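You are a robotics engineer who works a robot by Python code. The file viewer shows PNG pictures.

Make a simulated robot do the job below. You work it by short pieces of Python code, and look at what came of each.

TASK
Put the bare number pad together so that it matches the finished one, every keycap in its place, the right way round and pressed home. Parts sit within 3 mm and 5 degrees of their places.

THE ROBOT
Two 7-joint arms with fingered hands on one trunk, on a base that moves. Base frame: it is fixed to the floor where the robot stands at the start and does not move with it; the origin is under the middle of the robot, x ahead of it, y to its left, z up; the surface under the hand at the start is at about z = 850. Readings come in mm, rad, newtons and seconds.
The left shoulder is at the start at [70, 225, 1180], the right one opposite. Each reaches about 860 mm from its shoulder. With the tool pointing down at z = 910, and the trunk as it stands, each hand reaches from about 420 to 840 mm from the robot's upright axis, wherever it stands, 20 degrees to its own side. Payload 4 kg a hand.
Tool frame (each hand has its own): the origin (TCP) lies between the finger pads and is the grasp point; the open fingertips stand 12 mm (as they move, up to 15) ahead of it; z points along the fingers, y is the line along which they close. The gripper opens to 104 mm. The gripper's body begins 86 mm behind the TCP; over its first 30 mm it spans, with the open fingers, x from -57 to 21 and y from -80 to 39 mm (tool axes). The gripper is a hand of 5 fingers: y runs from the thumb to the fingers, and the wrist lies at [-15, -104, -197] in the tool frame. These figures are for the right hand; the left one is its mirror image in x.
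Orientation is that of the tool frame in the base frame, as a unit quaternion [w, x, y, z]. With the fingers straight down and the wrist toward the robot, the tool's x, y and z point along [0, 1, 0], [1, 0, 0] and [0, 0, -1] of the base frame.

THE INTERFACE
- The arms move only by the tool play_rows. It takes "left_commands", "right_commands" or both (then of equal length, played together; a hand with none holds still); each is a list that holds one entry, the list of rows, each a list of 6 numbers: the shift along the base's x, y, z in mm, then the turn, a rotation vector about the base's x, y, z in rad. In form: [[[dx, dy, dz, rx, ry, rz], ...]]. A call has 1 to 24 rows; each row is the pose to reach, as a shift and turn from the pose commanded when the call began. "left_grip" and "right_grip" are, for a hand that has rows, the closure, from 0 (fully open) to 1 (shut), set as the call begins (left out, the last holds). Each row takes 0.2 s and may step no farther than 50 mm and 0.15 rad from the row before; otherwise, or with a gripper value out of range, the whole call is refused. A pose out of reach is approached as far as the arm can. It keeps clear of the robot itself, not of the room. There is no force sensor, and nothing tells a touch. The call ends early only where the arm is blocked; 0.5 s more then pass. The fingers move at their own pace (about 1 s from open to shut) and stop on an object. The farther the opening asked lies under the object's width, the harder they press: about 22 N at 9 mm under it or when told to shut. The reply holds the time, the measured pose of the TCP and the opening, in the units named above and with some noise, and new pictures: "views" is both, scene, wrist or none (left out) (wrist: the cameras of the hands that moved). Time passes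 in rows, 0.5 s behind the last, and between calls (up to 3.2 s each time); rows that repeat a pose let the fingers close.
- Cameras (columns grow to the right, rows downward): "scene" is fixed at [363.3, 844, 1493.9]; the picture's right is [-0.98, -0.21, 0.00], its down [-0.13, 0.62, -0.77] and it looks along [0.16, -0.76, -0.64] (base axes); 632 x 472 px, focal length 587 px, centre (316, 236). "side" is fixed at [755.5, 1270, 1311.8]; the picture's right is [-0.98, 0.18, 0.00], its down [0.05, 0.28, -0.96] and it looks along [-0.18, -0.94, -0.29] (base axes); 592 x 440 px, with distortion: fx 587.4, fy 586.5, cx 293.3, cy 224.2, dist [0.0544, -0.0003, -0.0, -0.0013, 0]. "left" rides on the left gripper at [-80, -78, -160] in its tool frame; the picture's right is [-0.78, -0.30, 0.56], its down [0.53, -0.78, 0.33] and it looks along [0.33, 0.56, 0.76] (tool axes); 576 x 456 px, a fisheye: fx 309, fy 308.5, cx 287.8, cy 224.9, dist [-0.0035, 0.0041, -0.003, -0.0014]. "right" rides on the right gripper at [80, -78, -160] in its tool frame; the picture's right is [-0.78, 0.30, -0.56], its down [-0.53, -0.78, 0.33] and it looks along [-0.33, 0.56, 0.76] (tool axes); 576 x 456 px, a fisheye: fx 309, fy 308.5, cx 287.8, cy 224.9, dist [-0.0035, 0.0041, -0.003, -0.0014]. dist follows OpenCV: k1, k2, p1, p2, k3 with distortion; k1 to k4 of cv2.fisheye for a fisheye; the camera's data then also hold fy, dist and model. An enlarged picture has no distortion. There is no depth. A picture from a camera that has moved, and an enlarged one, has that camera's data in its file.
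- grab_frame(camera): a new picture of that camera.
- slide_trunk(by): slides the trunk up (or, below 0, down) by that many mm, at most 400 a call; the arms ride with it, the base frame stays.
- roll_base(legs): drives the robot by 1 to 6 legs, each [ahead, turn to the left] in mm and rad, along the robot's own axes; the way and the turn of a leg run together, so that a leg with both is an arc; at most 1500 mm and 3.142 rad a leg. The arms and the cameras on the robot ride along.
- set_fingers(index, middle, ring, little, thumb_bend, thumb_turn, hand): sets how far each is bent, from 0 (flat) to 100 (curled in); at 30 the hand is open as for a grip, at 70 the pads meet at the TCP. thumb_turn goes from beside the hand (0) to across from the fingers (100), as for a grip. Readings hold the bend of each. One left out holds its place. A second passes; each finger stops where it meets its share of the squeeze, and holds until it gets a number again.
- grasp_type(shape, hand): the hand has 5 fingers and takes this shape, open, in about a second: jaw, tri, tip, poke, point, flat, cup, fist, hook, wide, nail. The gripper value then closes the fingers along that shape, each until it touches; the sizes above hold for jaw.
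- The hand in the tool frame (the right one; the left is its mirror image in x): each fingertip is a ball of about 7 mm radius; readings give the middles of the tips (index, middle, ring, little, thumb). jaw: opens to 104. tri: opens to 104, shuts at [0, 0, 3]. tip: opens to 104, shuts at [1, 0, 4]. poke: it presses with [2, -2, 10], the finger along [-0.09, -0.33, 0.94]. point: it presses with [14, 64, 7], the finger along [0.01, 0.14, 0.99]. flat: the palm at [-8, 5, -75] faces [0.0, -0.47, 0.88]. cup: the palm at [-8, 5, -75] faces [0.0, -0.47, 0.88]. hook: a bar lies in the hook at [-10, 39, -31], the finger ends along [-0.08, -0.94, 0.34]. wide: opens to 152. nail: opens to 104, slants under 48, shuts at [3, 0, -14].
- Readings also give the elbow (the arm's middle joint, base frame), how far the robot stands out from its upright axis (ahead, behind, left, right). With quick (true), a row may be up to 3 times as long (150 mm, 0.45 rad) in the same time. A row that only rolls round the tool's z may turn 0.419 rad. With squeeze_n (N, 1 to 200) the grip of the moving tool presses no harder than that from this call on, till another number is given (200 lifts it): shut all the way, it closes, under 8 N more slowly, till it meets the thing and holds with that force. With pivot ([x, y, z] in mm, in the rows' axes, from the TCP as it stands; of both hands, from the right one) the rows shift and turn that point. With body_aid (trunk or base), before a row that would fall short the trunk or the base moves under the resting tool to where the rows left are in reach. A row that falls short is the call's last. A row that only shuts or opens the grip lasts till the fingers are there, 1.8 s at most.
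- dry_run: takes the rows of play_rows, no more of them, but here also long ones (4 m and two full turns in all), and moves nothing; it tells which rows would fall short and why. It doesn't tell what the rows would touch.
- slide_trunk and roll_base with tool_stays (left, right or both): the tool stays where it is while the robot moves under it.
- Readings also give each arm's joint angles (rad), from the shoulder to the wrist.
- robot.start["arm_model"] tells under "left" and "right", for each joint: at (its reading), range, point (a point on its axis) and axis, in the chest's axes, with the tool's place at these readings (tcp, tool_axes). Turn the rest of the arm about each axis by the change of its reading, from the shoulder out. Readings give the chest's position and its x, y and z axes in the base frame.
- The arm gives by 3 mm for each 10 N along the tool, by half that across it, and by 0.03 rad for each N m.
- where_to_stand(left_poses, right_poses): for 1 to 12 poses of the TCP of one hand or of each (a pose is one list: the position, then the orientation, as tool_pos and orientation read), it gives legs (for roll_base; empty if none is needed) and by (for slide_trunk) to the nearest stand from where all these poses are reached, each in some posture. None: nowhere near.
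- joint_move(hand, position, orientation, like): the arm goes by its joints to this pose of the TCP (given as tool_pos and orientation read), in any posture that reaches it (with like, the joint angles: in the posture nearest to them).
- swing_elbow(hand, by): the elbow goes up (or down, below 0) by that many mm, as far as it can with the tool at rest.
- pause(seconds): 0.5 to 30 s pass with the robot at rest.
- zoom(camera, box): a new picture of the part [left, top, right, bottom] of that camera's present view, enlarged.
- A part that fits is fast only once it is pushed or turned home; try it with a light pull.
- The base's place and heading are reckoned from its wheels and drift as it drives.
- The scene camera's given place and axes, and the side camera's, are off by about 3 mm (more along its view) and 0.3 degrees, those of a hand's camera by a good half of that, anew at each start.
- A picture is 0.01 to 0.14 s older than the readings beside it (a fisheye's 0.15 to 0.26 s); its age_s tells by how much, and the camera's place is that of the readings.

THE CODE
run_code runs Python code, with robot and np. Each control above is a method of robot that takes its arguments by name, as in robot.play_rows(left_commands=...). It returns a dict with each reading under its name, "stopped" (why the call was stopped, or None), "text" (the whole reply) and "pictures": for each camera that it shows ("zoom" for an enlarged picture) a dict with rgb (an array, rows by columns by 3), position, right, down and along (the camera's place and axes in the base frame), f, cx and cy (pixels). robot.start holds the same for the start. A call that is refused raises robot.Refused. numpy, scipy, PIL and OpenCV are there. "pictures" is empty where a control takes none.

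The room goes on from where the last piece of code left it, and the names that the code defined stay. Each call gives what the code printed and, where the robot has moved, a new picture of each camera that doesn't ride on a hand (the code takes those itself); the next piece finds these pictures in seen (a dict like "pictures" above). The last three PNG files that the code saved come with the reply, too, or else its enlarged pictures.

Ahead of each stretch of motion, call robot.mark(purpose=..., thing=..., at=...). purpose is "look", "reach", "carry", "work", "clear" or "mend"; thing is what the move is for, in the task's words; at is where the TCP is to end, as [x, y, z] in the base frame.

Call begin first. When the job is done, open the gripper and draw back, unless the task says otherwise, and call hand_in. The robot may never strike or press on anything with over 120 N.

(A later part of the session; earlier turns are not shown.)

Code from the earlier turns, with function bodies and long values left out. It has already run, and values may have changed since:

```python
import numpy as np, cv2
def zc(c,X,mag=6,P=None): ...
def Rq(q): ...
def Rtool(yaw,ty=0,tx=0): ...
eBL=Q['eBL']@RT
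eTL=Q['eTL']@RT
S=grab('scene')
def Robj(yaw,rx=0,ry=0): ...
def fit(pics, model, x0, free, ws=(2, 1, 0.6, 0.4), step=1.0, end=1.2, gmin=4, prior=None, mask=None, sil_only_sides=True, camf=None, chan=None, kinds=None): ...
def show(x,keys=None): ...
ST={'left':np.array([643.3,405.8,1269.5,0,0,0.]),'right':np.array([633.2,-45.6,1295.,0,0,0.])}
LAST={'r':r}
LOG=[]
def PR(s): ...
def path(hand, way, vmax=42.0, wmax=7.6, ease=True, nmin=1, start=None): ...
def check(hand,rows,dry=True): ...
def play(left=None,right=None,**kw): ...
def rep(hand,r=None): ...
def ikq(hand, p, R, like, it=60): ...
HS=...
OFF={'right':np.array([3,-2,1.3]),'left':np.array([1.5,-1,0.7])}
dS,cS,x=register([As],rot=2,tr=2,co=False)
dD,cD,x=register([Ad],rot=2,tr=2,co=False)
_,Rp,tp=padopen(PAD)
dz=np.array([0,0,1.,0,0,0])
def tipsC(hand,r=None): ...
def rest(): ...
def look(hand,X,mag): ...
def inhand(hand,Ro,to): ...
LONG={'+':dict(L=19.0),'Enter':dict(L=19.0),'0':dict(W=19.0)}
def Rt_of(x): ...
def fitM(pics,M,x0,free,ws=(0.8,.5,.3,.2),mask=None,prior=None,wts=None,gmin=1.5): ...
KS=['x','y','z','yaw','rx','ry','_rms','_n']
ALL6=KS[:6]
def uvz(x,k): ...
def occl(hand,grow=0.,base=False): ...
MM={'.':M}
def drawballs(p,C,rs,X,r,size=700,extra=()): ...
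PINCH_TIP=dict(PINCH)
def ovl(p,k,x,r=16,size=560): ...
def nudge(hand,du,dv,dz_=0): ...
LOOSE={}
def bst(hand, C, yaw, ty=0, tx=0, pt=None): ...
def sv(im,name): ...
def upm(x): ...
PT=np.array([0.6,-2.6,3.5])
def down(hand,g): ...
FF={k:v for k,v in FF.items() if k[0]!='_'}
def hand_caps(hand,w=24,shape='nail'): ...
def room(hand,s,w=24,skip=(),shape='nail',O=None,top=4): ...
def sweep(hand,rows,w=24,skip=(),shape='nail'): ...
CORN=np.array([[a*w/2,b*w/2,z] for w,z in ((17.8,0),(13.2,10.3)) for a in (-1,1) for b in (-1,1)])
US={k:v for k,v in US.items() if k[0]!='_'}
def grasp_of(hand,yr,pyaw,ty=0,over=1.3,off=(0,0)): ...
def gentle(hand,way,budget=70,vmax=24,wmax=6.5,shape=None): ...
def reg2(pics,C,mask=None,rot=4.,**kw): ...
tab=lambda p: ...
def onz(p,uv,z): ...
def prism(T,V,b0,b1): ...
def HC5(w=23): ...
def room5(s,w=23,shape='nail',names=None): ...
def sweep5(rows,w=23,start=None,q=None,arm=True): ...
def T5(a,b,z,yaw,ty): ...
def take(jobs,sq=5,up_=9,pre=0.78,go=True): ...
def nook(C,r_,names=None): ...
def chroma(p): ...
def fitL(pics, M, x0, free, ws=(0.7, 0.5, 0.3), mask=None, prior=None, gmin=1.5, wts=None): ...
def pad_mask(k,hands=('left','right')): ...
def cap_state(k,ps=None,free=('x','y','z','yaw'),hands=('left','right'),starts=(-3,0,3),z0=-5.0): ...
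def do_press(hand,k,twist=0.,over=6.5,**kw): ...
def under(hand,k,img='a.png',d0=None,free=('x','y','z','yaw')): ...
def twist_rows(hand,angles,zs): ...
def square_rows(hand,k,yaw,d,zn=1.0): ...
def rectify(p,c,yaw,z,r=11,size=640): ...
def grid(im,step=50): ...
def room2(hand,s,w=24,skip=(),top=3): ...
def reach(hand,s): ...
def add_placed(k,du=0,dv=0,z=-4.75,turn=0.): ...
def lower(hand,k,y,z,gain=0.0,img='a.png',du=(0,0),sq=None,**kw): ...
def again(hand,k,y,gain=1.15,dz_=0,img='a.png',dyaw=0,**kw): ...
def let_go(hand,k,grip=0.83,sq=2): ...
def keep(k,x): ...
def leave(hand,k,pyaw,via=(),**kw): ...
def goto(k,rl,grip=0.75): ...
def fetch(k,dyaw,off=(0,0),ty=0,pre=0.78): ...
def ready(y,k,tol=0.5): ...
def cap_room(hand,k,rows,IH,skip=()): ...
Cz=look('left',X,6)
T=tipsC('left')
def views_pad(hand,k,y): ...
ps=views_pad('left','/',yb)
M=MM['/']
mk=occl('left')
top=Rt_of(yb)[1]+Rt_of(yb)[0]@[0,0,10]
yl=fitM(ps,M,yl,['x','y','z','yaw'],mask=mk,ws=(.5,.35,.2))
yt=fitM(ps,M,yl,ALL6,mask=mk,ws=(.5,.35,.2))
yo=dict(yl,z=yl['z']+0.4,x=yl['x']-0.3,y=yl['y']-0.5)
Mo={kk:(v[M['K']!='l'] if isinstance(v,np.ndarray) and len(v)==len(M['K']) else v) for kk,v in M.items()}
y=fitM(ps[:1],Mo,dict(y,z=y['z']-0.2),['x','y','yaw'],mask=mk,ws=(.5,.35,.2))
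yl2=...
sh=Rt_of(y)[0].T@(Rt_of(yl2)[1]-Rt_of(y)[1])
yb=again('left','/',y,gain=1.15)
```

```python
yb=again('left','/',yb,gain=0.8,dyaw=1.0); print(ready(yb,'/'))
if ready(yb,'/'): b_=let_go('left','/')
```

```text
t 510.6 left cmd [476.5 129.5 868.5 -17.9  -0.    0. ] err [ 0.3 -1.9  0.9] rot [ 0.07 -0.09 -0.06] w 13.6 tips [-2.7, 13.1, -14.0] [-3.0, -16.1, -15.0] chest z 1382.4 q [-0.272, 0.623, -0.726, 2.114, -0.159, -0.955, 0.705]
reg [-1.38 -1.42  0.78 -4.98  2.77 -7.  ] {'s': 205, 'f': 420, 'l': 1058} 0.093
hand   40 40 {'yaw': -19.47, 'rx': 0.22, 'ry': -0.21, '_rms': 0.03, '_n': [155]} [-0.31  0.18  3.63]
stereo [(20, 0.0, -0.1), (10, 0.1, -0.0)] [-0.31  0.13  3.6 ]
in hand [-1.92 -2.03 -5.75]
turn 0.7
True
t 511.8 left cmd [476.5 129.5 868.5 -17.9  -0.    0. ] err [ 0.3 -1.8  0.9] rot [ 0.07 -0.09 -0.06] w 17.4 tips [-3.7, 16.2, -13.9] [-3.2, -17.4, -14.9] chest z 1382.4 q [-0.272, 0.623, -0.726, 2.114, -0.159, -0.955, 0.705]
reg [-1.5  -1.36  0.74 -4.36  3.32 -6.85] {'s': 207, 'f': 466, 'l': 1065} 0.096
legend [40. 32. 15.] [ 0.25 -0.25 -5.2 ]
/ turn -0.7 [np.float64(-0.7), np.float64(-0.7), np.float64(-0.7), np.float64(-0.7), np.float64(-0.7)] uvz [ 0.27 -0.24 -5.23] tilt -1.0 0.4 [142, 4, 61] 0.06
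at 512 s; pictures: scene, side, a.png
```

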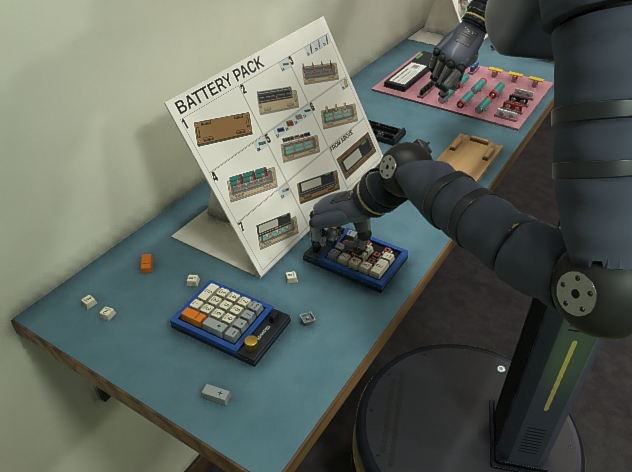

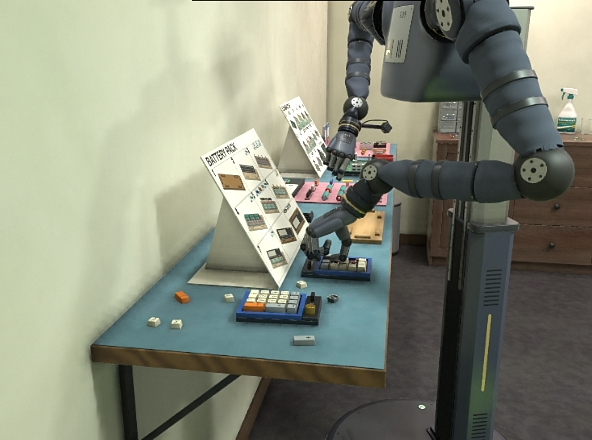

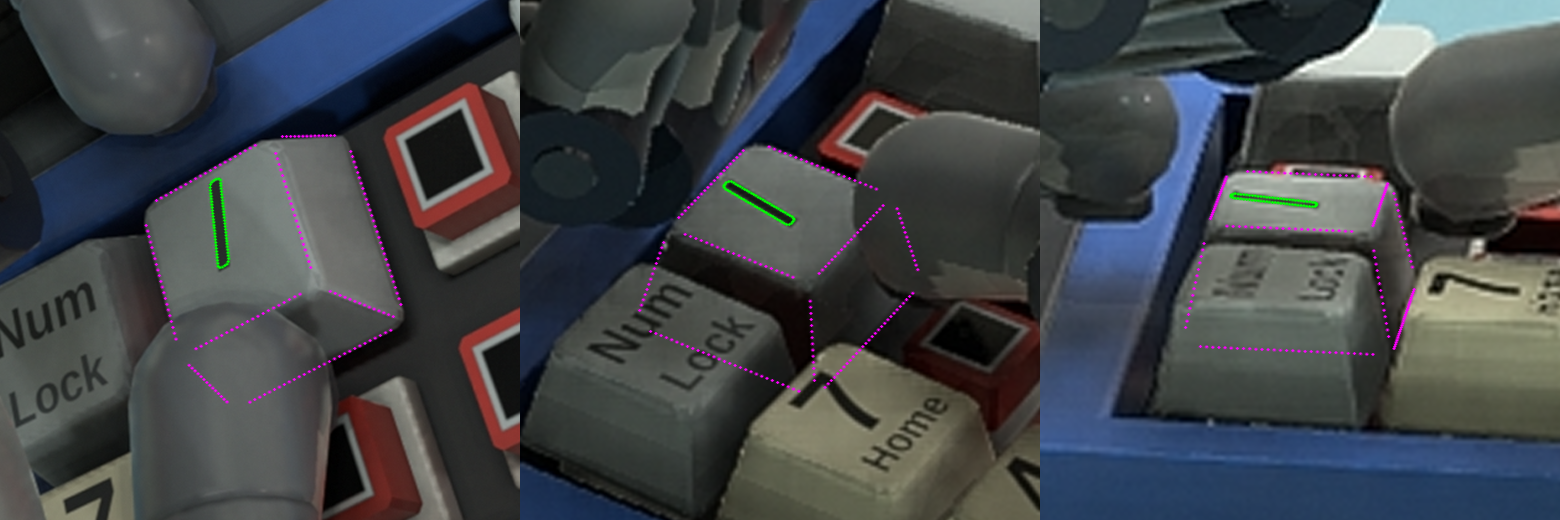

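```python
do_press('left','/'); keep('/',b_)
for t_,d_ in LOG:
    for h_,(s,p_,q_) in d_.items():
        if 195<t_<265 and h_=='right': print(t_,h_,s.round(1),(np.array(p_)-s[:3]).round(1))
print(CORN.shape, PT, FF['x'],FF['y'],FF['yaw'])
print(HS)
```

```text
t 515.0 left cmd [475.4 130.6 864.4 -17.9  -0.    0. ] err [-0.6 -2.5  3.4] rot [-0.05 -0.32  0.1 ] w 4.5 tips [-4.6, 6.0, -16.5] [-3.7, -7.5, -17.6] chest z 1382.4 q [-0.279, 0.625, -0.721, 2.108, -0.162, -0.939, 0.709]
259.1 right [ 363.3 -349.8  859.    62.     0.     0. ] [-0.2  0.2  1.5]
262.9 right [ 362.1 -348.6  841.5   61.9    0.     0. ] [0.7 0.7 1.5]
264.2 right [ 362.1 -348.6  841.5   61.9    0.     0. ] [ 1.6 -0.3  1.6]
(8, 3) [ 0.6 -2.6  3.5] 615.2825391303942 302.3242002086745 162.74365573738467
[[   0.   20.    3.    7.]
 [   3.   35.  -18.    9.]
 [   5.   42.  -45.   10.]
 [  10.   15.  -88.   13.]
 [ -15.   42.  -45.   10.]
 [ -28.   35.  -42.   10.]
 [ -47.   30.  -55.   10.]
 [ -45.   15.  -88.   13.]
 [ -15.  -10. -105.   40.]
 [ -15.  -45. -130.   42.]
 [ -15.  -70. -155.   45.]
 [ -15. -104. -197.   48.]
 [   0.  -20.    3.    7.]
 [   0.  -35.  -40.   10.]
 [   0.  -40.  -90.   20.]
 [  80.  -78. -160.   24.]
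 [  50.  -78. -160.   20.]]
at 515 s; pictures: scene, side
```

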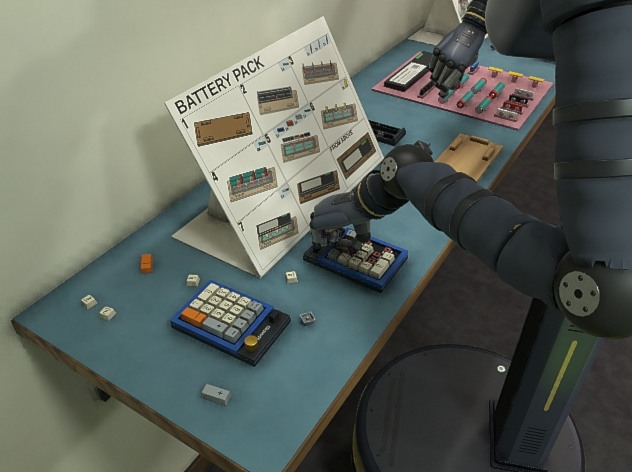

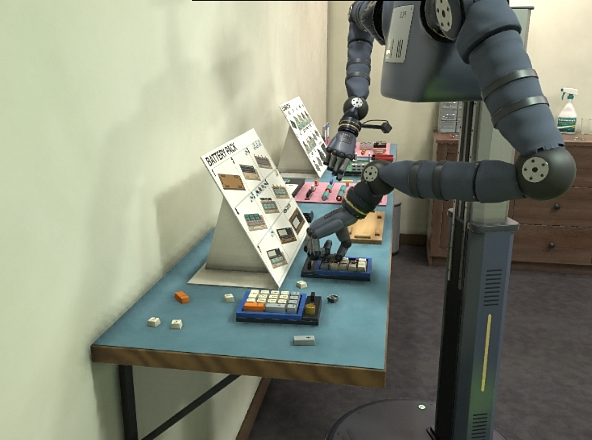

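```python
for t_,d_ in LOG:
    for h_,(s,p_,q_) in d_.items():
        if abs(s[4])>17 and t_<330: 
            c=np.array(p_)+Rq(q_)@(PT*[1 if h_=='right' else -1,1,1])-OFF[h_]; print(t_,h_,s.round(1),(np.array(p_)-s[:3]).round(1),'balls',(s[:3]+Rtool(*s[3:])@PT-OFF[h_]).round(1))
import linecache
print(PINCH_TIP if not callable(PINCH_TIP) else '')
```

```text
155.6 right [ 377.7 -286.3  880.3   56.6  -46.     0. ] [-0.1 -0.2 -1.5] balls [ 376.  -286.   879.3]
157.2 right [ 378.1 -285.2  860.7   56.1  -46.     0. ] [-0.3 -0.9  0.3] balls [ 376.3 -284.9  859.7]
158.5 right [ 378.1 -285.2  860.7   56.1  -46.     0. ] [ 0.4  1.7 -0.4] balls [ 376.3 -284.9  859.7]
159.7 right [ 378.1 -285.2  867.7   56.1  -46.     0. ] [ 0.9 -0.5 -0.5] balls [ 376.3 -284.9  866.7]
165.7 right [ 358.6 -349.5  861.6   60.    33.     0. ] [ 0.5 -1.   1.7] balls [ 353.1 -347.   860.9]
170.8 right [ 358.6 -349.5  861.6   60.    33.     0. ] [ 0.1 -1.4  1.3] balls [ 353.1 -347.   860.9]
176.8 right [ 351.  -345.2  865.2   60.   -40.     0. ] [-0.4  0.7 -0.9] balls [ 349.2 -344.7  864. ]
178.4 right [ 356.1 -345.5  861.2   61.   -40.     0. ] [-0.2  0.8  0.6] balls [ 354.3 -345.   860. ]
179.7 right [ 356.1 -345.5  861.2   61.   -40.     0. ] [0.4 0.2 0.5] balls [ 354.3 -345.   860. ]
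180.6 right [ 356.1 -345.5  866.2   61.   -40.     0. ] [0.4 0.5 0.5] balls [ 354.3 -345.   865. ]
185.5 right [ 360.  -347.6  866.1   61.    39.     0. ] [0.5 0.  0.2] balls [ 354.3 -345.   865.6]
187.5 right [ 360.  -347.6  866.1   61.    39.     0. ] [0.6 0.  0.1] balls [ 354.3 -345.   865.6]
328.0 right [449.  157.2 899.9  69.8  40.    0. ] [ 1.9 -2.  -0.8] balls [443.5 159.3 899.5]
329.4 right [449.  160.4 883.9  70.2  40.    0. ] [-0.7 -1.7  0.2] balls [443.4 162.5 883.5]
{'right': array([ 0.85, -2.3 ,  0.  ]), 'left': array([-0.5, -0.5,  0. ])}
at 515 s; pictures: none, as the robot has not moved
```

```python
PTL=np.array([-0.5,-0.5,3.5]); X=np.array([US['x'],US['y'],856.]); ps=[cS(zc('scene',X,6)),cD(zc('side',X,6))]
print(tab(X),tab([450,310]),eBL,eTL)
def roomT(s,w=24,skip=('*',)):
    o=room('left',s,w,skip=skip,shape='tip',top=0); H=hand_caps('left',w,'tip'); p,R=PR(s); C=H[:,:3]@R.T+p-OFF['left']; far=H[:,2]<-8; o['bench']=float((C[far,2]-H[far,3]).min()-851)
    return sorted([(round(float(v),1),k) for k,v in o.items()])[:3]
q0=np.array(LAST['r']['left_joint angles'])
for yw in (36,-54,-144):
    s=bst('left',[US['x'],US['y'],859.7],yw,46,0,PTL); q,e=ikq('left',*PR(s),q0,it=60); print('pick',yw,roomT(s,30),np.round(q,2),np.round(e,2))
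for c in ([495,276],[470,290],[455,300],[460,340]):
  for yw in (-90,-54,-20,10):
    out=[]
    for ty_,z_ in ((-33,860.9),(40,860),(-39,865.6)):
        s=bst('left',[*c,z_],yw,ty_,0,PTL); q,e=ikq('left',*PR(s),q0,it=60); out.append((roomT(s)[0],np.round(q[4:],1).tolist(),np.round(e,1)))
    print(c,yw,out)
print([ (j['range']) for j in robot.start['arm_model']['left']['joints']] if 'joints' in robot.start['arm_model']['left'] else robot.start['arm_model']['left'])
sv(np.hstack([drawballs(p,[],[],X,22,size=520,extra=[upm(US)]) for p in ps]),'a.png')
```

```text
[360.8 437.6] [306.7 452.3] [471.51673345 404.68689143 856.85251365] [ 622.36891169  400.12173475 1114.21951779]
pick 36 [(-7.4, 'fin deck'), (-0.1, 'fin dongle'), (3.9, 'fin frame')] [-0.02  0.25 -0.68  1.65 -0.71 -1.92  0.9 ] 0.0
pick -54 [(9.1, 'bench'), (19.9, 'fin deck'), (33.4, 'fin frame')] [-0.4   0.94 -0.77  1.97 -0.99 -0.65  0.69] 0.0
pick -144 [(0.1, 'fin deck'), (9.1, 'bench'), (12.4, 'fin dongle')] [ 0.23  1.1  -1.02  1.46 -0.86  1.05 -0.05] 0.0
[495, 276] -90 [((-2.2, 'fin keys'), [1.3, -1.8, -1.3], np.float64(0.0)), ((10.3, 'bench'), [-0.6, 0.1, 0.2], np.float64(0.0)), ((-4.5, 'fin keys'), [1.3, -1.9, -1.3], np.float64(0.0))]
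[495, 276] -54 [((-6.9, 'fin dongle'), [1.4, -1.5, -0.9], np.float64(0.0)), ((10.3, 'bench'), [-0.8, -0.6, 0.6], np.float64(0.0)), ((-7.3, 'fin dongle'), [1.4, -1.6, -0.9], np.float64(0.0))]
[495, 276] -20 [((-4.9, 'fin dongle'), [-0.1, 0.2, 1.7], np.float64(0.0)), ((8.3, 'fin deck'), [-0.7, -1.1, 0.7], np.float64(0.0)), ((-3.7, 'fin dongle'), [-0.2, 0.4, 1.8], np.float64(0.0))]
[495, 276] 10 [((-5.1, 'fin deck'), [0.3, -0.2, 1.1], np.float64(0.0)), ((-0.2, 'fin deck'), [-0.7, -1.6, 0.8], np.float64(0.0)), ((-2.6, 'fin deck'), [0.4, -0.0, 1.2], np.float64(0.0))]
[470, 290] -90 [((-4.2, 'fin dongle'), [1.3, -1.8, -1.3], np.float64(0.0)), ((10.3, 'bench'), [-0.6, 0.2, 0.1], np.float64(0.0)), ((-6.4, 'fin dongle'), [1.3, -1.9, -1.3], np.float64(0.0))]
[470, 290] -54 [((0.9, 'fin dongle'), [1.4, -1.5, -1.0], np.float64(0.0)), ((10.3, 'bench'), [-0.9, -0.6, 0.7], np.float64(0.0)), ((-0.1, 'fin dongle'), [1.4, -1.6, -1.0], np.float64(0.0))]
[470, 290] -20 [((10.8, 'fin deck'), [-0.1, 0.3, 1.6], np.float64(0.0)), ((10.3, 'bench'), [-0.8, -1.1, 0.7], np.float64(0.0)), ((11.8, 'fin deck'), [-0.2, 0.4, 1.7], np.float64(0.0))]
[470, 290] 10 [((12.6, 'bench'), [0.3, -0.1, 1.2], np.float64(0.0)), ((10.3, 'bench'), [-0.7, -1.5, 0.8], np.float64(0.0)), ((15.9, 'bench'), [0.3, 0.1, 1.2], np.float64(0.0))]
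[455, 300] -90 [((2.5, 'fin dongle'), [1.3, -1.8, -1.3], np.float64(0.0)), ((10.3, 'bench'), [-0.5, 0.2, 0.0], np.float64(0.0)), ((-0.1, 'fin dongle'), [1.3, -1.9, -1.3], np.float64(0.0))]
[455, 300] -54 [((8.9, 'fin deck'), [1.4, -1.5, -1.0], np.float64(0.0)), ((10.3, 'bench'), [-1.0, -0.6, 0.9], np.float64(0.0)), ((6.7, 'fin deck'), [1.5, -1.6, -1.0], np.float64(0.0))]
[455, 300] -20 [((12.6, 'bench'), [-0.1, 0.3, 1.5], np.float64(0.0)), ((10.3, 'bench'), [-0.8, -1.1, 0.8], np.float64(0.0)), ((15.9, 'bench'), [-0.1, 0.4, 1.6], np.float64(0.0))]
[455, 300] 10 [((12.6, 'bench'), [0.3, -0.0, 1.2], np.float64(0.0)), ((10.3, 'bench'), [-0.8, -1.5, 0.8], np.float64(0.0)), ((15.9, 'bench'), [0.3, 0.1, 1.2], np.float64(0.0))]
[460, 340] -90 [((3.6, 'fin deck'), [1.3, -1.8, -1.4], np.float64(0.0)), ((10.3, 'bench'), [-0.5, 0.3, -0.0], np.float64(0.0)), ((0.8, 'fin deck'), [1.3, -1.9, -1.4], np.float64(0.0))]
[460, 340] -54 [((12.6, 'bench'), [1.4, -1.6, -1.1], np.float64(0.0)), ((10.3, 'bench'), [-1.1, -0.6, 1.1], np.float64(0.0)), ((11.4, 'fin knob'), [1.4, -1.7, -1.1], np.float64(0.0))]
[460, 340] -20 [((12.6, 'bench'), [-0.1, 0.4, 1.6], np.float64(0.0)), ((10.3, 'bench'), [-0.8, -1.1, 0.8], np.float64(0.0)), ((15.9, 'bench'), [-0.2, 0.6, 1.7], np.float64(0.0))]
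[460, 340] 10 [((12.6, 'bench'), [0.3, 0.1, 1.2], np.float64(0.0)), ((10.3, 'bench'), [-0.7, -1.5, 0.9], np.float64(0.0)), ((15.9, 'bench'), [0.4, 0.2, 1.3], np.float64(0.0))]
{'at': [0.48712, 1.272, -0.00716, 2.04954, 1.23028, -1.5584, 0.45797], 'range': [[-1.15192, 2.96706], [-0.40143, 2.56563], [-2.56563, 2.56563], [0.03491, 2.51327], [-2.86234, 2.86234], [-2.00713, 2.00713], [-3.00197, 3.00197]], 'point': [[69.8, 154.8, 0.1], [69.8, 224.8, 0.1], [83.5, 319.4, -25.6], [133.0, 540.1, -76.4], [215.4, 513.2, -24.2], [368.0, 420.0, 87.5], [401.1, 420.0, 43.6]], 'axis': [[0.0, -1.0, -0.0002], [0.8836, -0.0001, 0.4682], [-0.1378, -0.9557, 0.2599], [0.4411, -0.2942, -0.8479], [-0.7236, 0.4422, -0.5299], [-0.3531, -0.8969, -0.2664], [-0.602, -0.0002, 0.7985]], 'slides': [False, False, False, False, False, False, False], 'tcp': [472.5, 405.0, -109.7], 'tool_axes': [[0.0, 1.0, 0.0002], [1.0, 0.0, 0.0002], [0.0002, 0.0002, -1.0]]}
at 515 s; pictures: a.png
```

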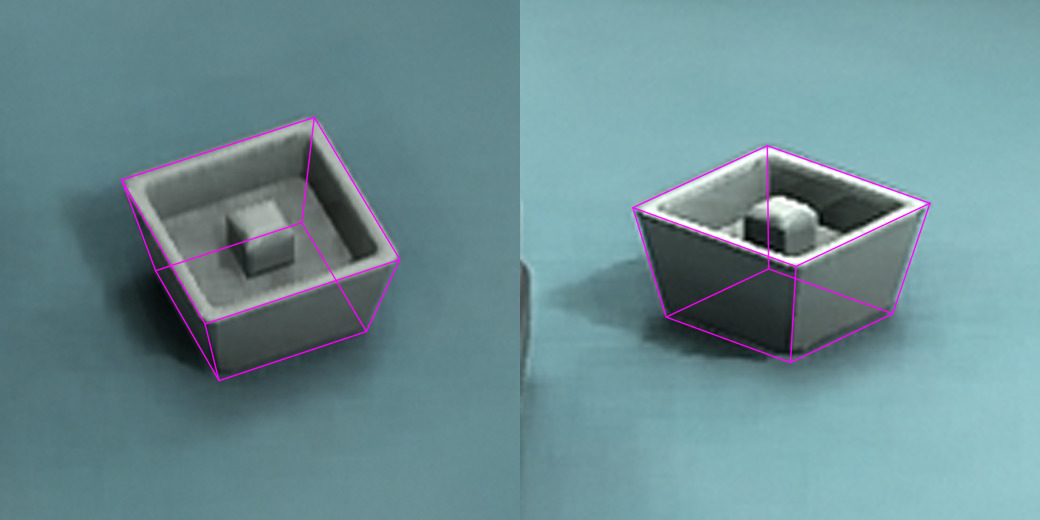

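```python
for c in ([474,290],[468,305],[475,325],[470,345]):
  for yw in (15,):
    out=[]
    for ty_,z_ in ((-33,860.9),(40,860),(-39,865.6)):
        s=bst('left',[*c,z_],yw,ty_,0,PTL); q,e=ikq('left',*PR(s),q0,it=60); out.append((roomT(s)[:2],np.round(q[4:],1).tolist()))
    print(c,tab(c),yw,out)
    print('   nail',[(py,room2('left',grasp_of('left',dict(LOOSE['*'],x=c[0]-3,y=c[1]+8),py),skip=('*',),top=1)) for py in (yw,yw-90,yw-180)])
hv=bst('left',[US['x'],US['y'],889],-54,46,0,PTL); s=ST['left']+11*dz
rl=np.vstack([[s],path('left',[np.r_[s[:2]+[1,16],886,-21,3,0],np.r_[484,215,897,-40,27,0],hv],start=s,vmax=40,wmax=8)]); print(rl.round(1)); print(check('left',rl)); print(sweep('left',rl,w=6,skip=()))
print(roomT(hv,104,skip=()))
```

```text
[474, 290] [336.3 442.4] 15 [([(12.6, 'bench'), (19.3, 'fin deck')], [0.3, -0.2, 1.1]), ([(6.6, 'fin deck'), (10.3, 'bench')], [-0.7, -1.6, 0.8]), ([(15.9, 'bench'), (21.0, 'fin deck')], [0.3, -0.0, 1.2])]
   nail [(15, [(7.6, 'fin deck')]), (-75, [(7.8, 'fin dongle')]), (-165, [(-0.6, 'fin deck')])]
[468, 305] [325.2 454.2] 15 [([(12.6, 'bench'), (29.1, 'fin deck')], [0.3, -0.1, 1.2]), ([(10.3, 'bench'), (12.4, 'fin dongle')], [-0.7, -1.6, 0.8]), ([(15.9, 'bench'), (30.8, 'fin deck')], [0.3, 0.0, 1.2])]
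   nail [(15, [(16.5, 'fin deck')]), (-75, [(13.9, 'fin deck')]), (-165, [(9.6, 'fin deck')])]
[475, 325] [324.5 475.3] 15 [([(12.6, 'bench'), (28.4, 'fin deck')], [0.3, -0.1, 1.2]), ([(9.9, 'fin dongle'), (10.3, 'bench')], [-0.7, -1.6, 0.8]), ([(15.9, 'bench'), (30.1, 'fin deck')], [0.4, 0.1, 1.3])]
   nail [(15, [(14.4, 'fin knob')]), (-75, [(13.3, 'fin deck')]), (-165, [(8.8, 'fin deck')])]
[470, 345] [312.6 492.2] 15 [([(12.6, 'bench'), (38.8, 'fin deck')], [0.3, -0.0, 1.2]), ([(10.3, 'bench'), (18.8, 'fin deck')], [-0.6, -1.5, 0.9]), ([(15.9, 'bench'), (40.4, 'fin deck')], [0.4, 0.1, 1.3])]
   nail [(15, [(24.7, 'fin knob')]), (-75, [(19.5, 'fin knob')]), (-165, [(19.5, 'fin deck')])]
[[475.4 130.6 875.4 -17.9  -0.    0. ]
 [476.1 142.7 884.3 -20.2   2.1   0. ]
 [477.5 159.8 889.6 -24.2   6.6   0. ]
 [479.1 175.6 893.1 -28.6  12.1   0. ]
 [480.8 190.1 895.4 -32.9  17.7   0. ]
 [482.7 204.7 896.7 -37.2  23.3   0. ]
 [484.7 220.7 896.9 -41.5  28.9   0. ]
 [487.1 237.5 895.9 -45.7  34.6   0. ]
 [489.8 254.7 893.5 -49.9  40.3   0. ]
 [491.8 267.  891.1 -52.8  44.3   0. ]
 [492.7 272.3 889.8 -54.   46.    0. ]]
rows 11 sign 48 wall 280 wrist 320..358 | every row is in reach
[(-2.7, 'seated /', 0), (0.6, 'seated 5', 0), (1.0, 'seated 4', 0), (1.1, 'seated 7', 0)]
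[(31.6, '9'), (38.4, 'bench'), (44.1, 'fin frame')]
at 515 s; pictures: scene, side
```

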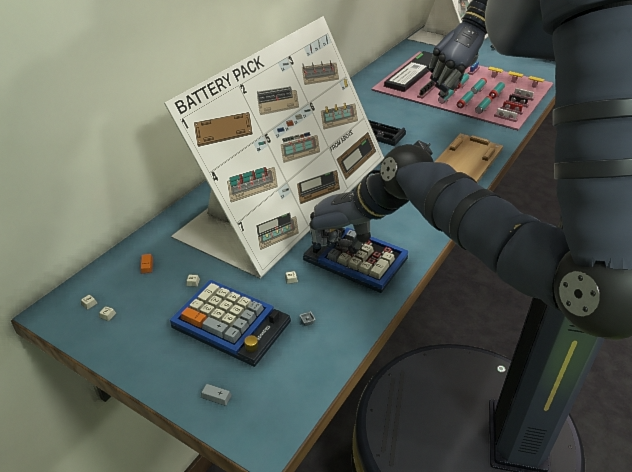

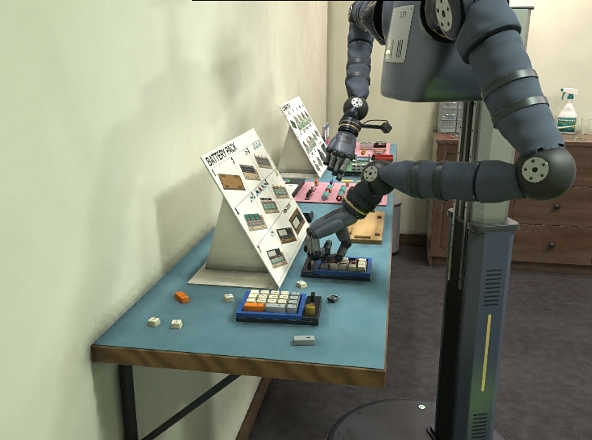

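```python
print('edge a',[tab(onz(S,np.array([[u,v]]),851)[0] if np.ndim(onz(S,np.array([[u,v]]),851))>1 else onz(S,np.array([[u,v]]),851)) for u,v in ((341,390),(400,306))])
robot.mark(purpose='mend',thing='keycap *',at=[float(v) for v in hv[:3]])
play(left=rl,left_grip=0.5,squeeze_n=200); LAST['r']=robot.grasp_type(shape='tip',hand='left'); rep('left')
h2=bst('left',[US['x'],US['y'],873],-54,46,0,PTL); play(left=[hv+(h2-hv)*f for f in (0.1,0.3,0.55,0.8,0.95,1)],left_grip=0.7); rest(); rep('left')
X=np.array([US['x'],US['y'],858.]); Cz=look('left',X,5); T=tipsC('left')
xu=fit([Cz],upm,dict(US),['x','y','yaw'],ws=(3,2,1.2,.7,.4),gmin=2,step=.6,end=1.6); print(show(xu,KS[:4]))
sv(np.hstack([drawballs(Cz,T[[0,4]],[7,7.4],X,30,size=560,extra=[upm(xu)])]+[drawballs(p,T[[0,4]],[7,7.4],X+[0,0,6],36,size=560,extra=[upm(US)]) for p in (cS(zc('scene',X,6)),cD(zc('side',X,6)))]),'a.png')
```

```text
Traceback (most recent call last):
  File "code307", line 1, in <module>
    print('edge a',[tab(onz(S,np.array([[u,v]]),851)[0] if np.ndim(onz(S,np.array([[u,v]]),851))>1 else onz(S,np.array([[u,v]]),851)) for u,v in ((341,390),(400,306))])
                                                                   ~~~^^^^^^^^^^^^^^^^^^^^^^^^^
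  File "code228", line 3, in onz
    def onz(p,uv,z): r=ray_(p,uv); X=p['position']+r*(z-p['position'][2])/r[2]; return (X@RT).round(1)
                       ~~~~^^^^^^
  File "code228", line 2, in ray_
    u,v=(np.array(uv,float)+.5)/k-.5; r=np.array(p['along'])+np.array(p['right'])*(u-p['cx'])/p['f']+np.array(p['down'])*(v-p['cy'])/p['f']; return r/n(r)
    ^^^
ValueError: not enough values to unpack (expected 2, got 1)
at 515 s; pictures: none, as the robot has not moved
```

```python
def on_bench(p,u,v,z=851): r_=np.array(p['along'])+np.array(p['right'])*(u-p['cx'])/p['f']+np.array(p['down'])*(v-p['cy'])/p['f']; return np.array(p['position'])+r_*(z-p['position'][2])/r_[2]
print('edge a',[tab(on_bench(S,u,v)) for u,v in ((330,392),(405,300))])
robot.mark(purpose='mend',thing='keycap *',at=[float(v) for v in hv[:3]])
play(left=rl,left_grip=0.5,squeeze_n=200); LAST['r']=robot.grasp_type(shape='tip',hand='left'); rep('left')
h2=bst('left',[US['x'],US['y'],873],-54,46,0,PTL); play(left=[hv+(h2-hv)*f for f in (0.1,0.3,0.55,0.8,0.95,1)],left_grip=0.7); rest(); rep('left')
X=np.array([US['x'],US['y'],858.]); Cz=look('left',X,5); T=tipsC('left')
xu=fit([Cz],upm,dict(US),['x','y','yaw'],ws=(3,2,1.2,.7,.4),gmin=2,step=.6,end=1.6); print(show(xu,KS[:4]))
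sv(np.hstack([drawballs(Cz,T[[0,4]],[7,7.4],X,30,size=560,extra=[upm(xu)])]+[drawballs(p,T[[0,4]],[7,7.4],X+[0,0,6],36,size=560,extra=[upm(US)]) for p in (cS(zc('scene',X,6)),cD(zc('side',X,6)))]),'a.png')
```

```text
edge a [array([268.6, 522.4]), array([261.5, 318.9])]
t 518.6 left cmd [492.7 272.3 889.8 -54.   46.    0. ] err [-0.2 -1.3 -0.3] rot [ 0.19  0.04 -0.12] w 93.8 tips [0.6, 53.5, 4.2] [-0.9, -57.8, 2.5] chest z 1382.4 q [-0.454, 0.977, -0.71, 2.077, -0.897, -0.665, 0.588]
t 520.9 left cmd [492.7 272.3 873.8 -54.   46.    0. ] err [ 0.3 -0.8  2.1] rot [ 0.19  0.04 -0.12] w 30.2 tips [-0.1, 22.3, 3.8] [-0.4, -24.3, 2.5] chest z 1382.5 q [-0.443, 0.951, -0.721, 2.028, -0.937, -0.644, 0.62]
{'x': 494.94, 'y': 277.74, 'z': 850.85, 'yaw': 34.6}
at 521 s; pictures: scene, side, a.png
```

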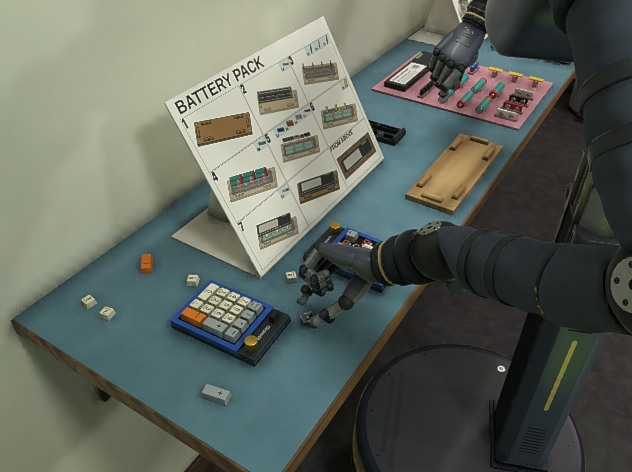

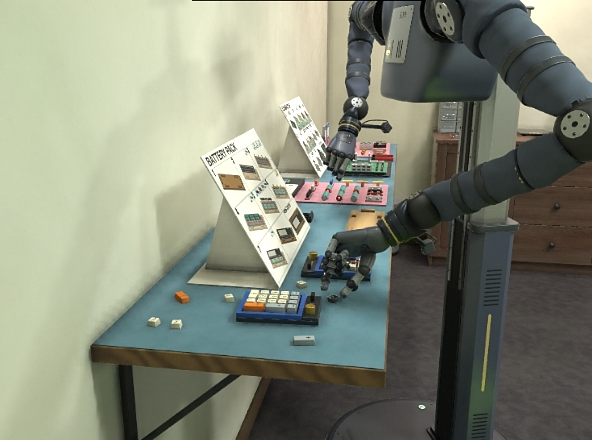

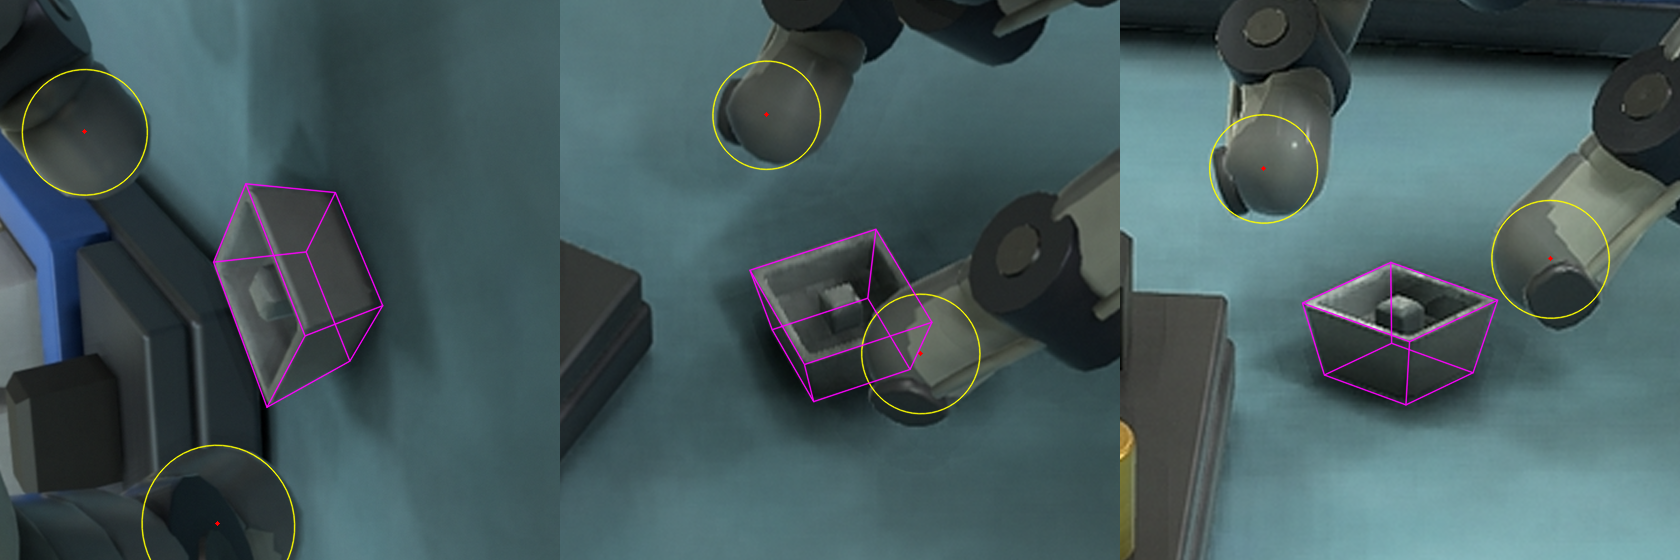

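```python
g=bst('left',[495.6,277.0,858.8],-54.5,46,0,PTL); robot.mark(purpose='mend',thing='keycap *',at=[float(v) for v in g[:3]])
play(left=down('left',g),left_grip=0.75); rep('left')
play(left=[g],left_grip=1.0,squeeze_n=5); rep('left')
def snapU(xu,zoff=0,img='a.png',r_=26,model=upm):
    X=np.array([xu['x'],xu['y'],xu['z']+6]); T=tipsC('left')
    sv(np.hstack([drawballs(p,T[[0,4]],[7,7.4],X,r_,size=560,extra=[model(xu)]) for p in (look('left',X,5),cS(zc('scene',X,6)),cD(zc('side',X,6)))]),img)
snapU(US,img='b.png')
play(left=[g+3*dz,g+7.5*dz]); rep('left'); snapU(dict(US,z=US['z']+7))
```

```text
t 521.8 left cmd [493.1 272.7 859.6 -54.5  46.    0. ] err [-1.2 -1.   0.4] rot [0.19 0.04 0.38] w 27.1 tips [0.2, 20.0, 4.0] [-0.3, -19.9, 2.9] chest z 1382.6 q [-0.438, 0.918, -0.719, 1.972, -0.981, -0.613, 0.649]
t 522.5 left cmd [493.1 272.7 859.6 -54.5  46.    0. ] err [ 0.4 -2.1  2.1] rot [0.14 0.03 0.24] w 16.0 tips [-0.1, 16.0, 5.7] [0.6, -15.3, 3.9] chest z 1382.6 q [-0.438, 0.918, -0.717, 1.972, -0.983, -0.613, 0.651]
t 523.4 left cmd [493.1 272.7 867.1 -54.5  46.    0. ] err [-0.  -2.4 -0.3] rot [0.16 0.14 0.4 ] w 15.7 tips [0.1, 14.3, 4.2] [0.6, -15.3, 3.9] chest z 1382.5 q [-0.442, 0.932, -0.717, 1.998, -0.956, -0.627, 0.632]
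at 523 s; pictures: scene, side, b.png, a.png
```

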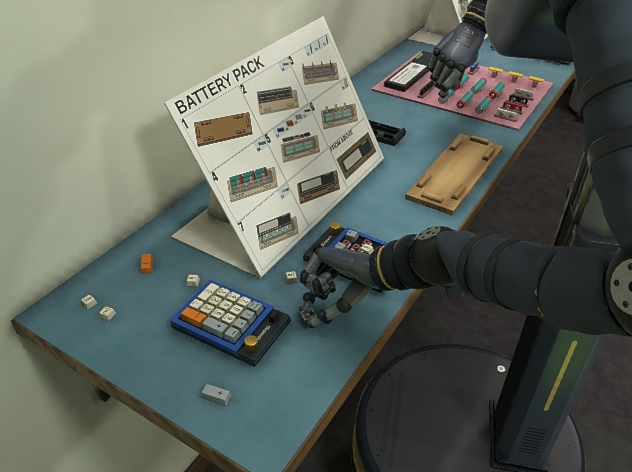

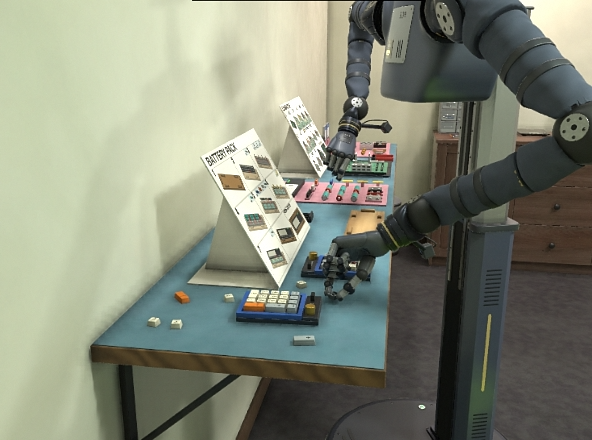

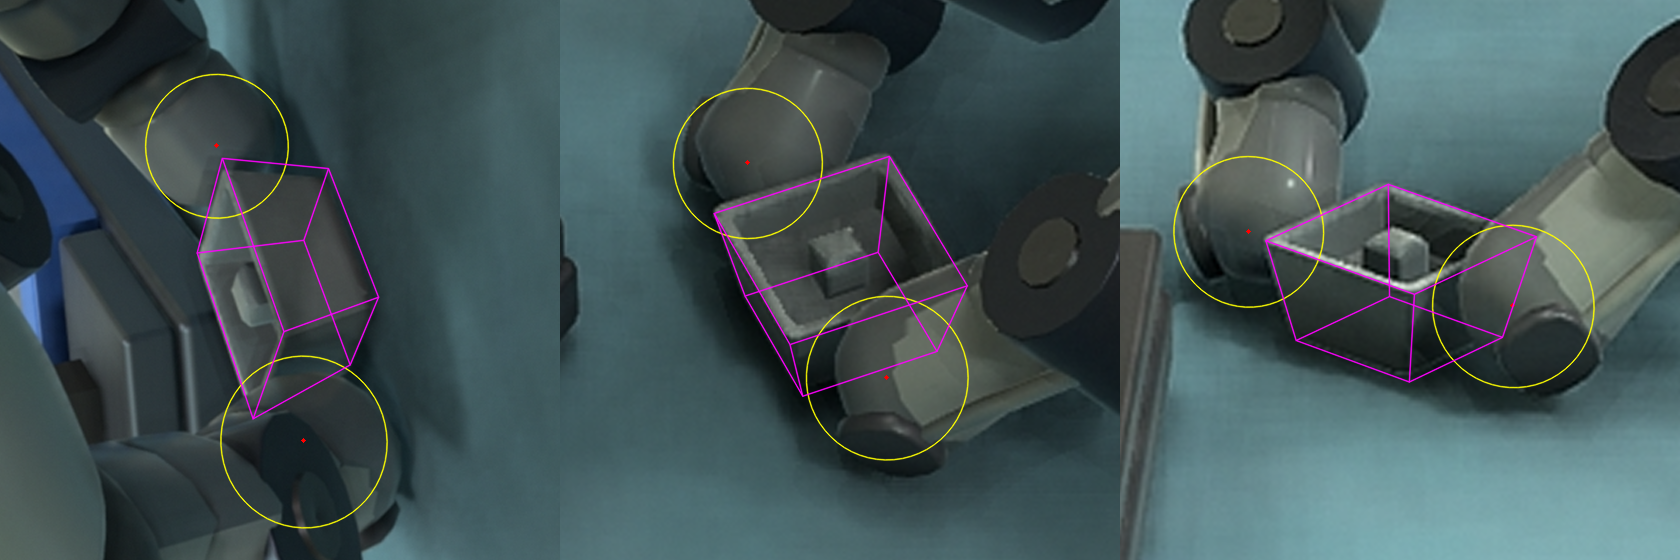

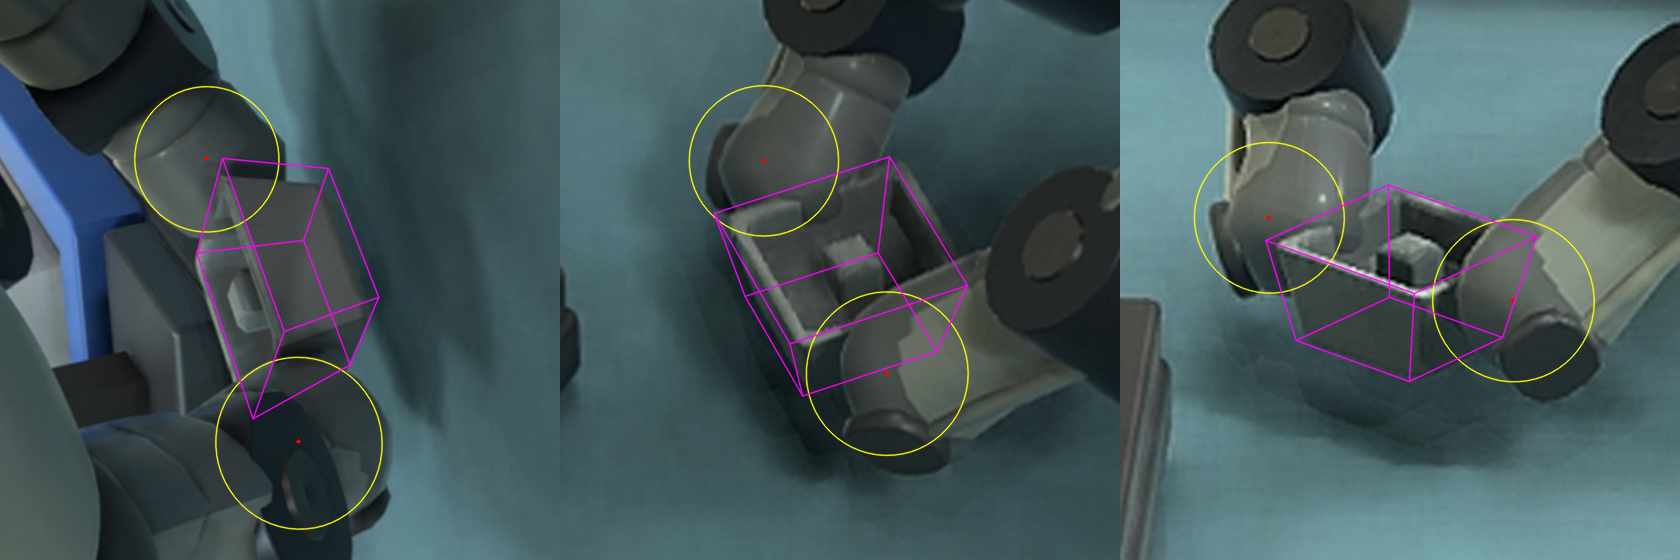

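```python
c0=np.array([495.6,277.0,866.3]); c1=np.array([470,300,860.2]); way=[]
for f in np.linspace(0,1,9)[1:]:
    fx=min(1,f*1.25); c=c0+(c1-c0)*fx; c[2]=np.interp(f,[0,.15,.8,1],[866.3,868,867,860.2]); fa=min(1,f/0.94)
    way.append(bst('left',c,-54.5+69.5*fa,46-79*fa,0,PTL))
r,n_=gentle('left',way,budget=110,vmax=24,wmax=6.0); print(check('left',r))
xu=dict(US,x=US['x']-0.8,y=US['y']+1.0,z=US['z']+7.2); IHu=inhand('left',Robj(xu['yaw']),np.array([xu['x'],xu['y'],xu['z']]))
Pu=np.array([[a*h_,b*h_,z_] for h_,z_ in ((6.8,.1),(8.9,10.2)) for a in (-1,1) for b in (-1,1)])
for s in r[::3].tolist()+[r[-1].tolist()]:
    s=np.array(s); p,R=PR(s); print(s.round(1),roomT(s,16)[:2],round(((Pu@IHu[0].T+IHu[1])@R.T+p-OFF['left'])[:,2].min()-851,1))
```

```text
gentle: rows 20 in 1 calls; bias [-19. -10. 100.]
rows 20 sign 85 wall 327 wrist 352..410 | every row is in reach
[492.5 273.3 867.5 -52.9  44.1   0. ] [(16.4, 'bench'), (16.4, 'fin deck')] 7.3
[488.6 277.7 869.1 -42.1  31.9   0. ] [(14.5, 'fin deck'), (19.3, 'bench')] 7.4
[484.4 282.8 869.2 -30.7  19.    0. ] [(14.5, 'fin deck'), (20.5, 'bench')] 6.7
[479.9 288.  869.  -19.3   6.    0. ] [(15.3, 'fin deck'), (21.0, 'bench')] 6.3
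[475.  293.3 868.7  -7.9  -7.    0. ] [(19.6, 'fin deck'), (20.8, 'bench')] 6.4
[470.4 298.1 867.9   3.5 -19.9   0. ] [(19.7, 'bench'), (26.0, 'fin deck')] 6.8
[468.9 299.7 862.4  13.7 -31.5   0. ] [(13.6, 'bench'), (28.8, 'fin deck')] 2.9
[468.9 299.7 860.9  15.  -33.    0. ] [(11.9, 'bench'), (29.0, 'fin deck')] 1.4
at 523 s; pictures: scene, side
```

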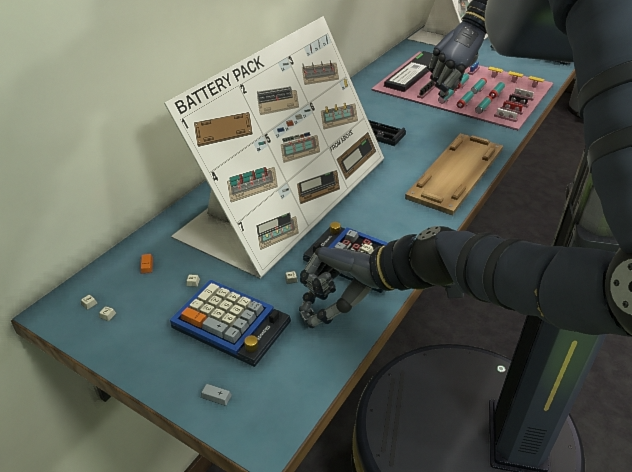

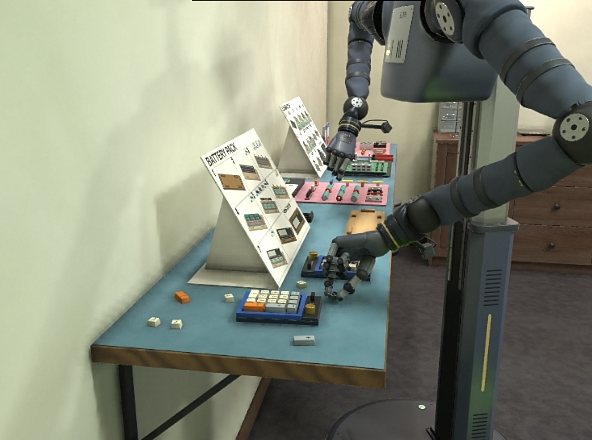

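```python
way[-1][2]-=0.8; r,n_=gentle('left',way,budget=93,vmax=24,wmax=6.0)
robot.mark(purpose='mend',thing='keycap *',at=[float(v) for v in r[-1][:3]]); play(left=r); rep('left')
def snapH(IHu,img='a.png',r_=26):
    p,R=PR(ST['left']); Rw=R@IHu[0]; tw_=R@IHu[1]+p-OFF['left']; X=tw_+Rw@[0,0,5]; T=tipsC('left'); E=upm(US)[0]
    sv(np.hstack([drawballs(p,T[[0,4]],[7,7.4],X,r_,size=560,extra=[(E,Rw,tw_)]) for p in (look('left',X,5),cS(zc('scene',X,6)),cD(zc('side',X,6)))]),img); return Rw,tw_
Rw,tw0=snapH(IHu)
```

```text
gentle: rows 22 in 1 calls; bias [-17. -11.  89.]
t 528.3 left cmd [468.9 299.7 860.1  15.  -33.    0. ] err [-0.1 -2.8  1.5] rot [-0.15 -0.14  0.05] w 15.8 tips [0.1, 14.3, 4.2] [-1.3, -14.1, 3.1] chest z 1382.6 q [-0.737, 0.901, -0.183, 1.88, 0.093, -0.117, 1.372]
at 528 s; pictures: scene, side, a.png
```

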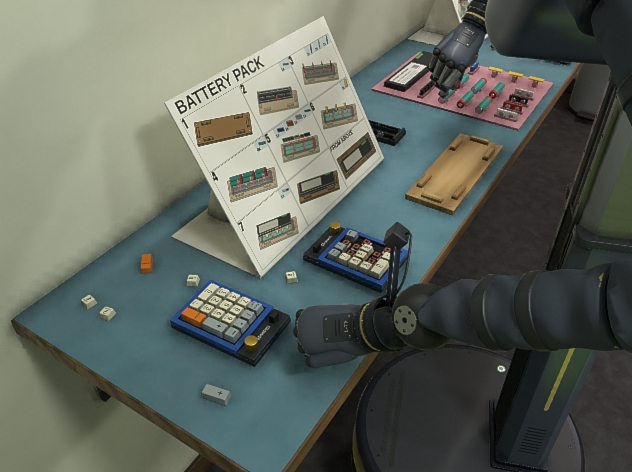

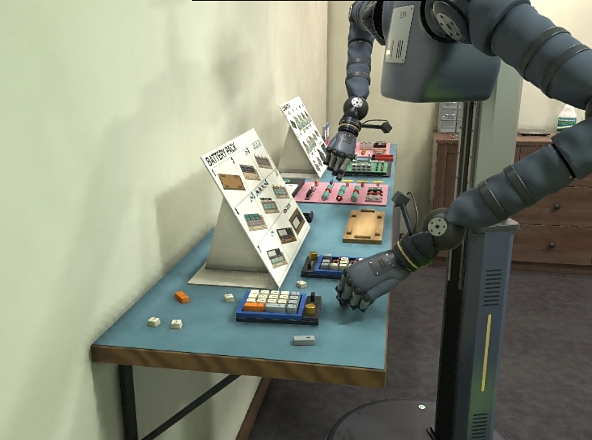

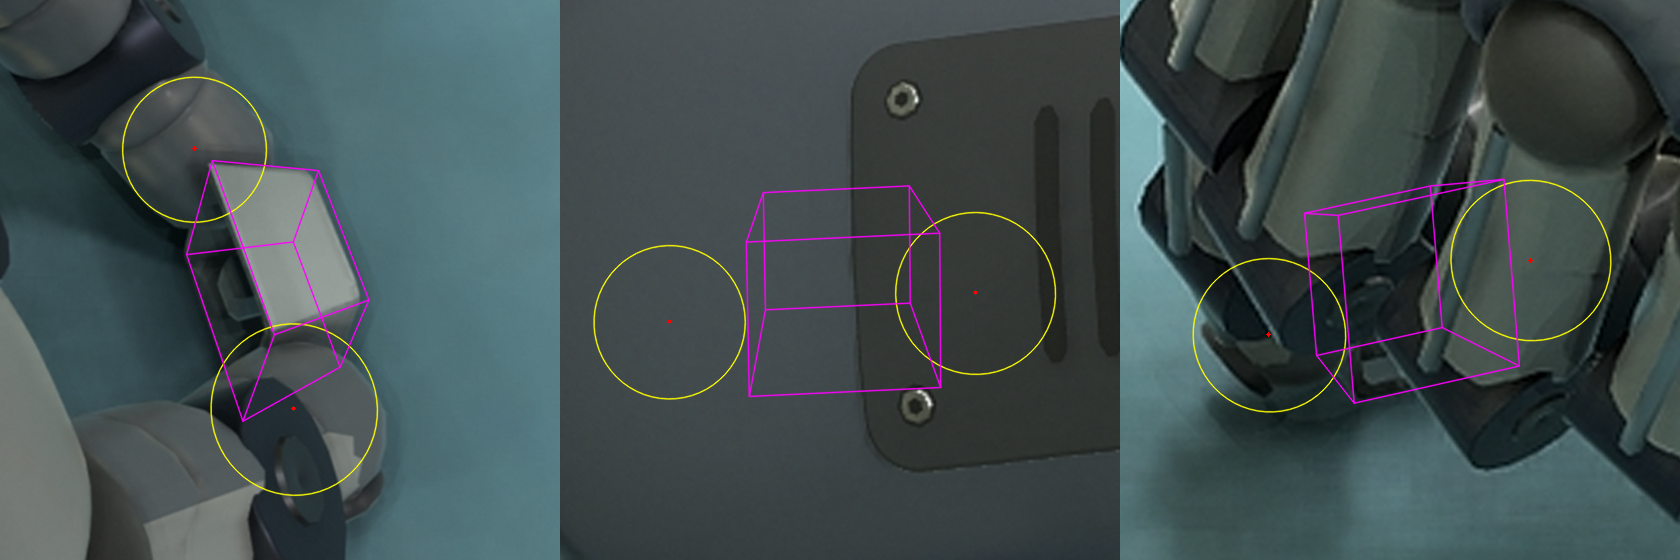

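```python
s=ST['left'].copy(); play(left=[s],left_grip=0.71,squeeze_n=5); rep('left'); snapH(IHu,'b.png')
c1=np.array([470,300,859.4]); way=[bst('left',c1+[0,0,z_],15,ty_,0,PTL) for z_,ty_ in ((2.5,-27),(4,-12),(4,5),(4,22),(4,40))]
r=path('left',way,wmax=8.2); print(len(r),check('left',r),[roomT(s,30)[0] for s in r[::3]])
play(left=r); rest(); rep('left')
X=tw0+Rw@[0,0,5]; T=tipsC('left'); E=upm(US)[0]; ps=[look('left',X,5),cS(zc('scene',X,6)),cD(zc('side',X,6))]
sv(np.hstack([drawballs(p,T[[0,4]],[7,7.4],X,30,size=560,extra=[(E,Rw,tw0)]) for p in ps]),'a.png')
```

```text
t 529.8 left cmd [468.9 299.7 860.1  15.  -33.    0. ] err [-1.3 -1.1  2.4] rot [-0.17  0.19  0.02] w 29.2 tips [-1.5, 19.5, 3.5] [-1.2, -20.2, 2.4] chest z 1382.5 q [-0.737, 0.902, -0.185, 1.881, 0.093, -0.12, 1.374]
11 rows 11 sign 95 wall 332 wrist 347..399 | every row is in reach [(13.3, 'bench'), (16.9, 'bench'), (16.3, 'bench'), (12.3, 'fin deck')]
t 533.0 left cmd [469.9 295.7 864.4  15.   40.    0. ] err [-0.8 -1.3  0.9] rot [-0.12  0.16  0.21] w 30.5 tips [-0.2, 22.5, 4.0] [0.0, -22.8, 2.8] chest z 1382.7 q [-0.291, 0.445, -0.639, 1.937, -0.737, -1.585, 0.805]
at 533 s; pictures: scene, side, b.png, a.png
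```

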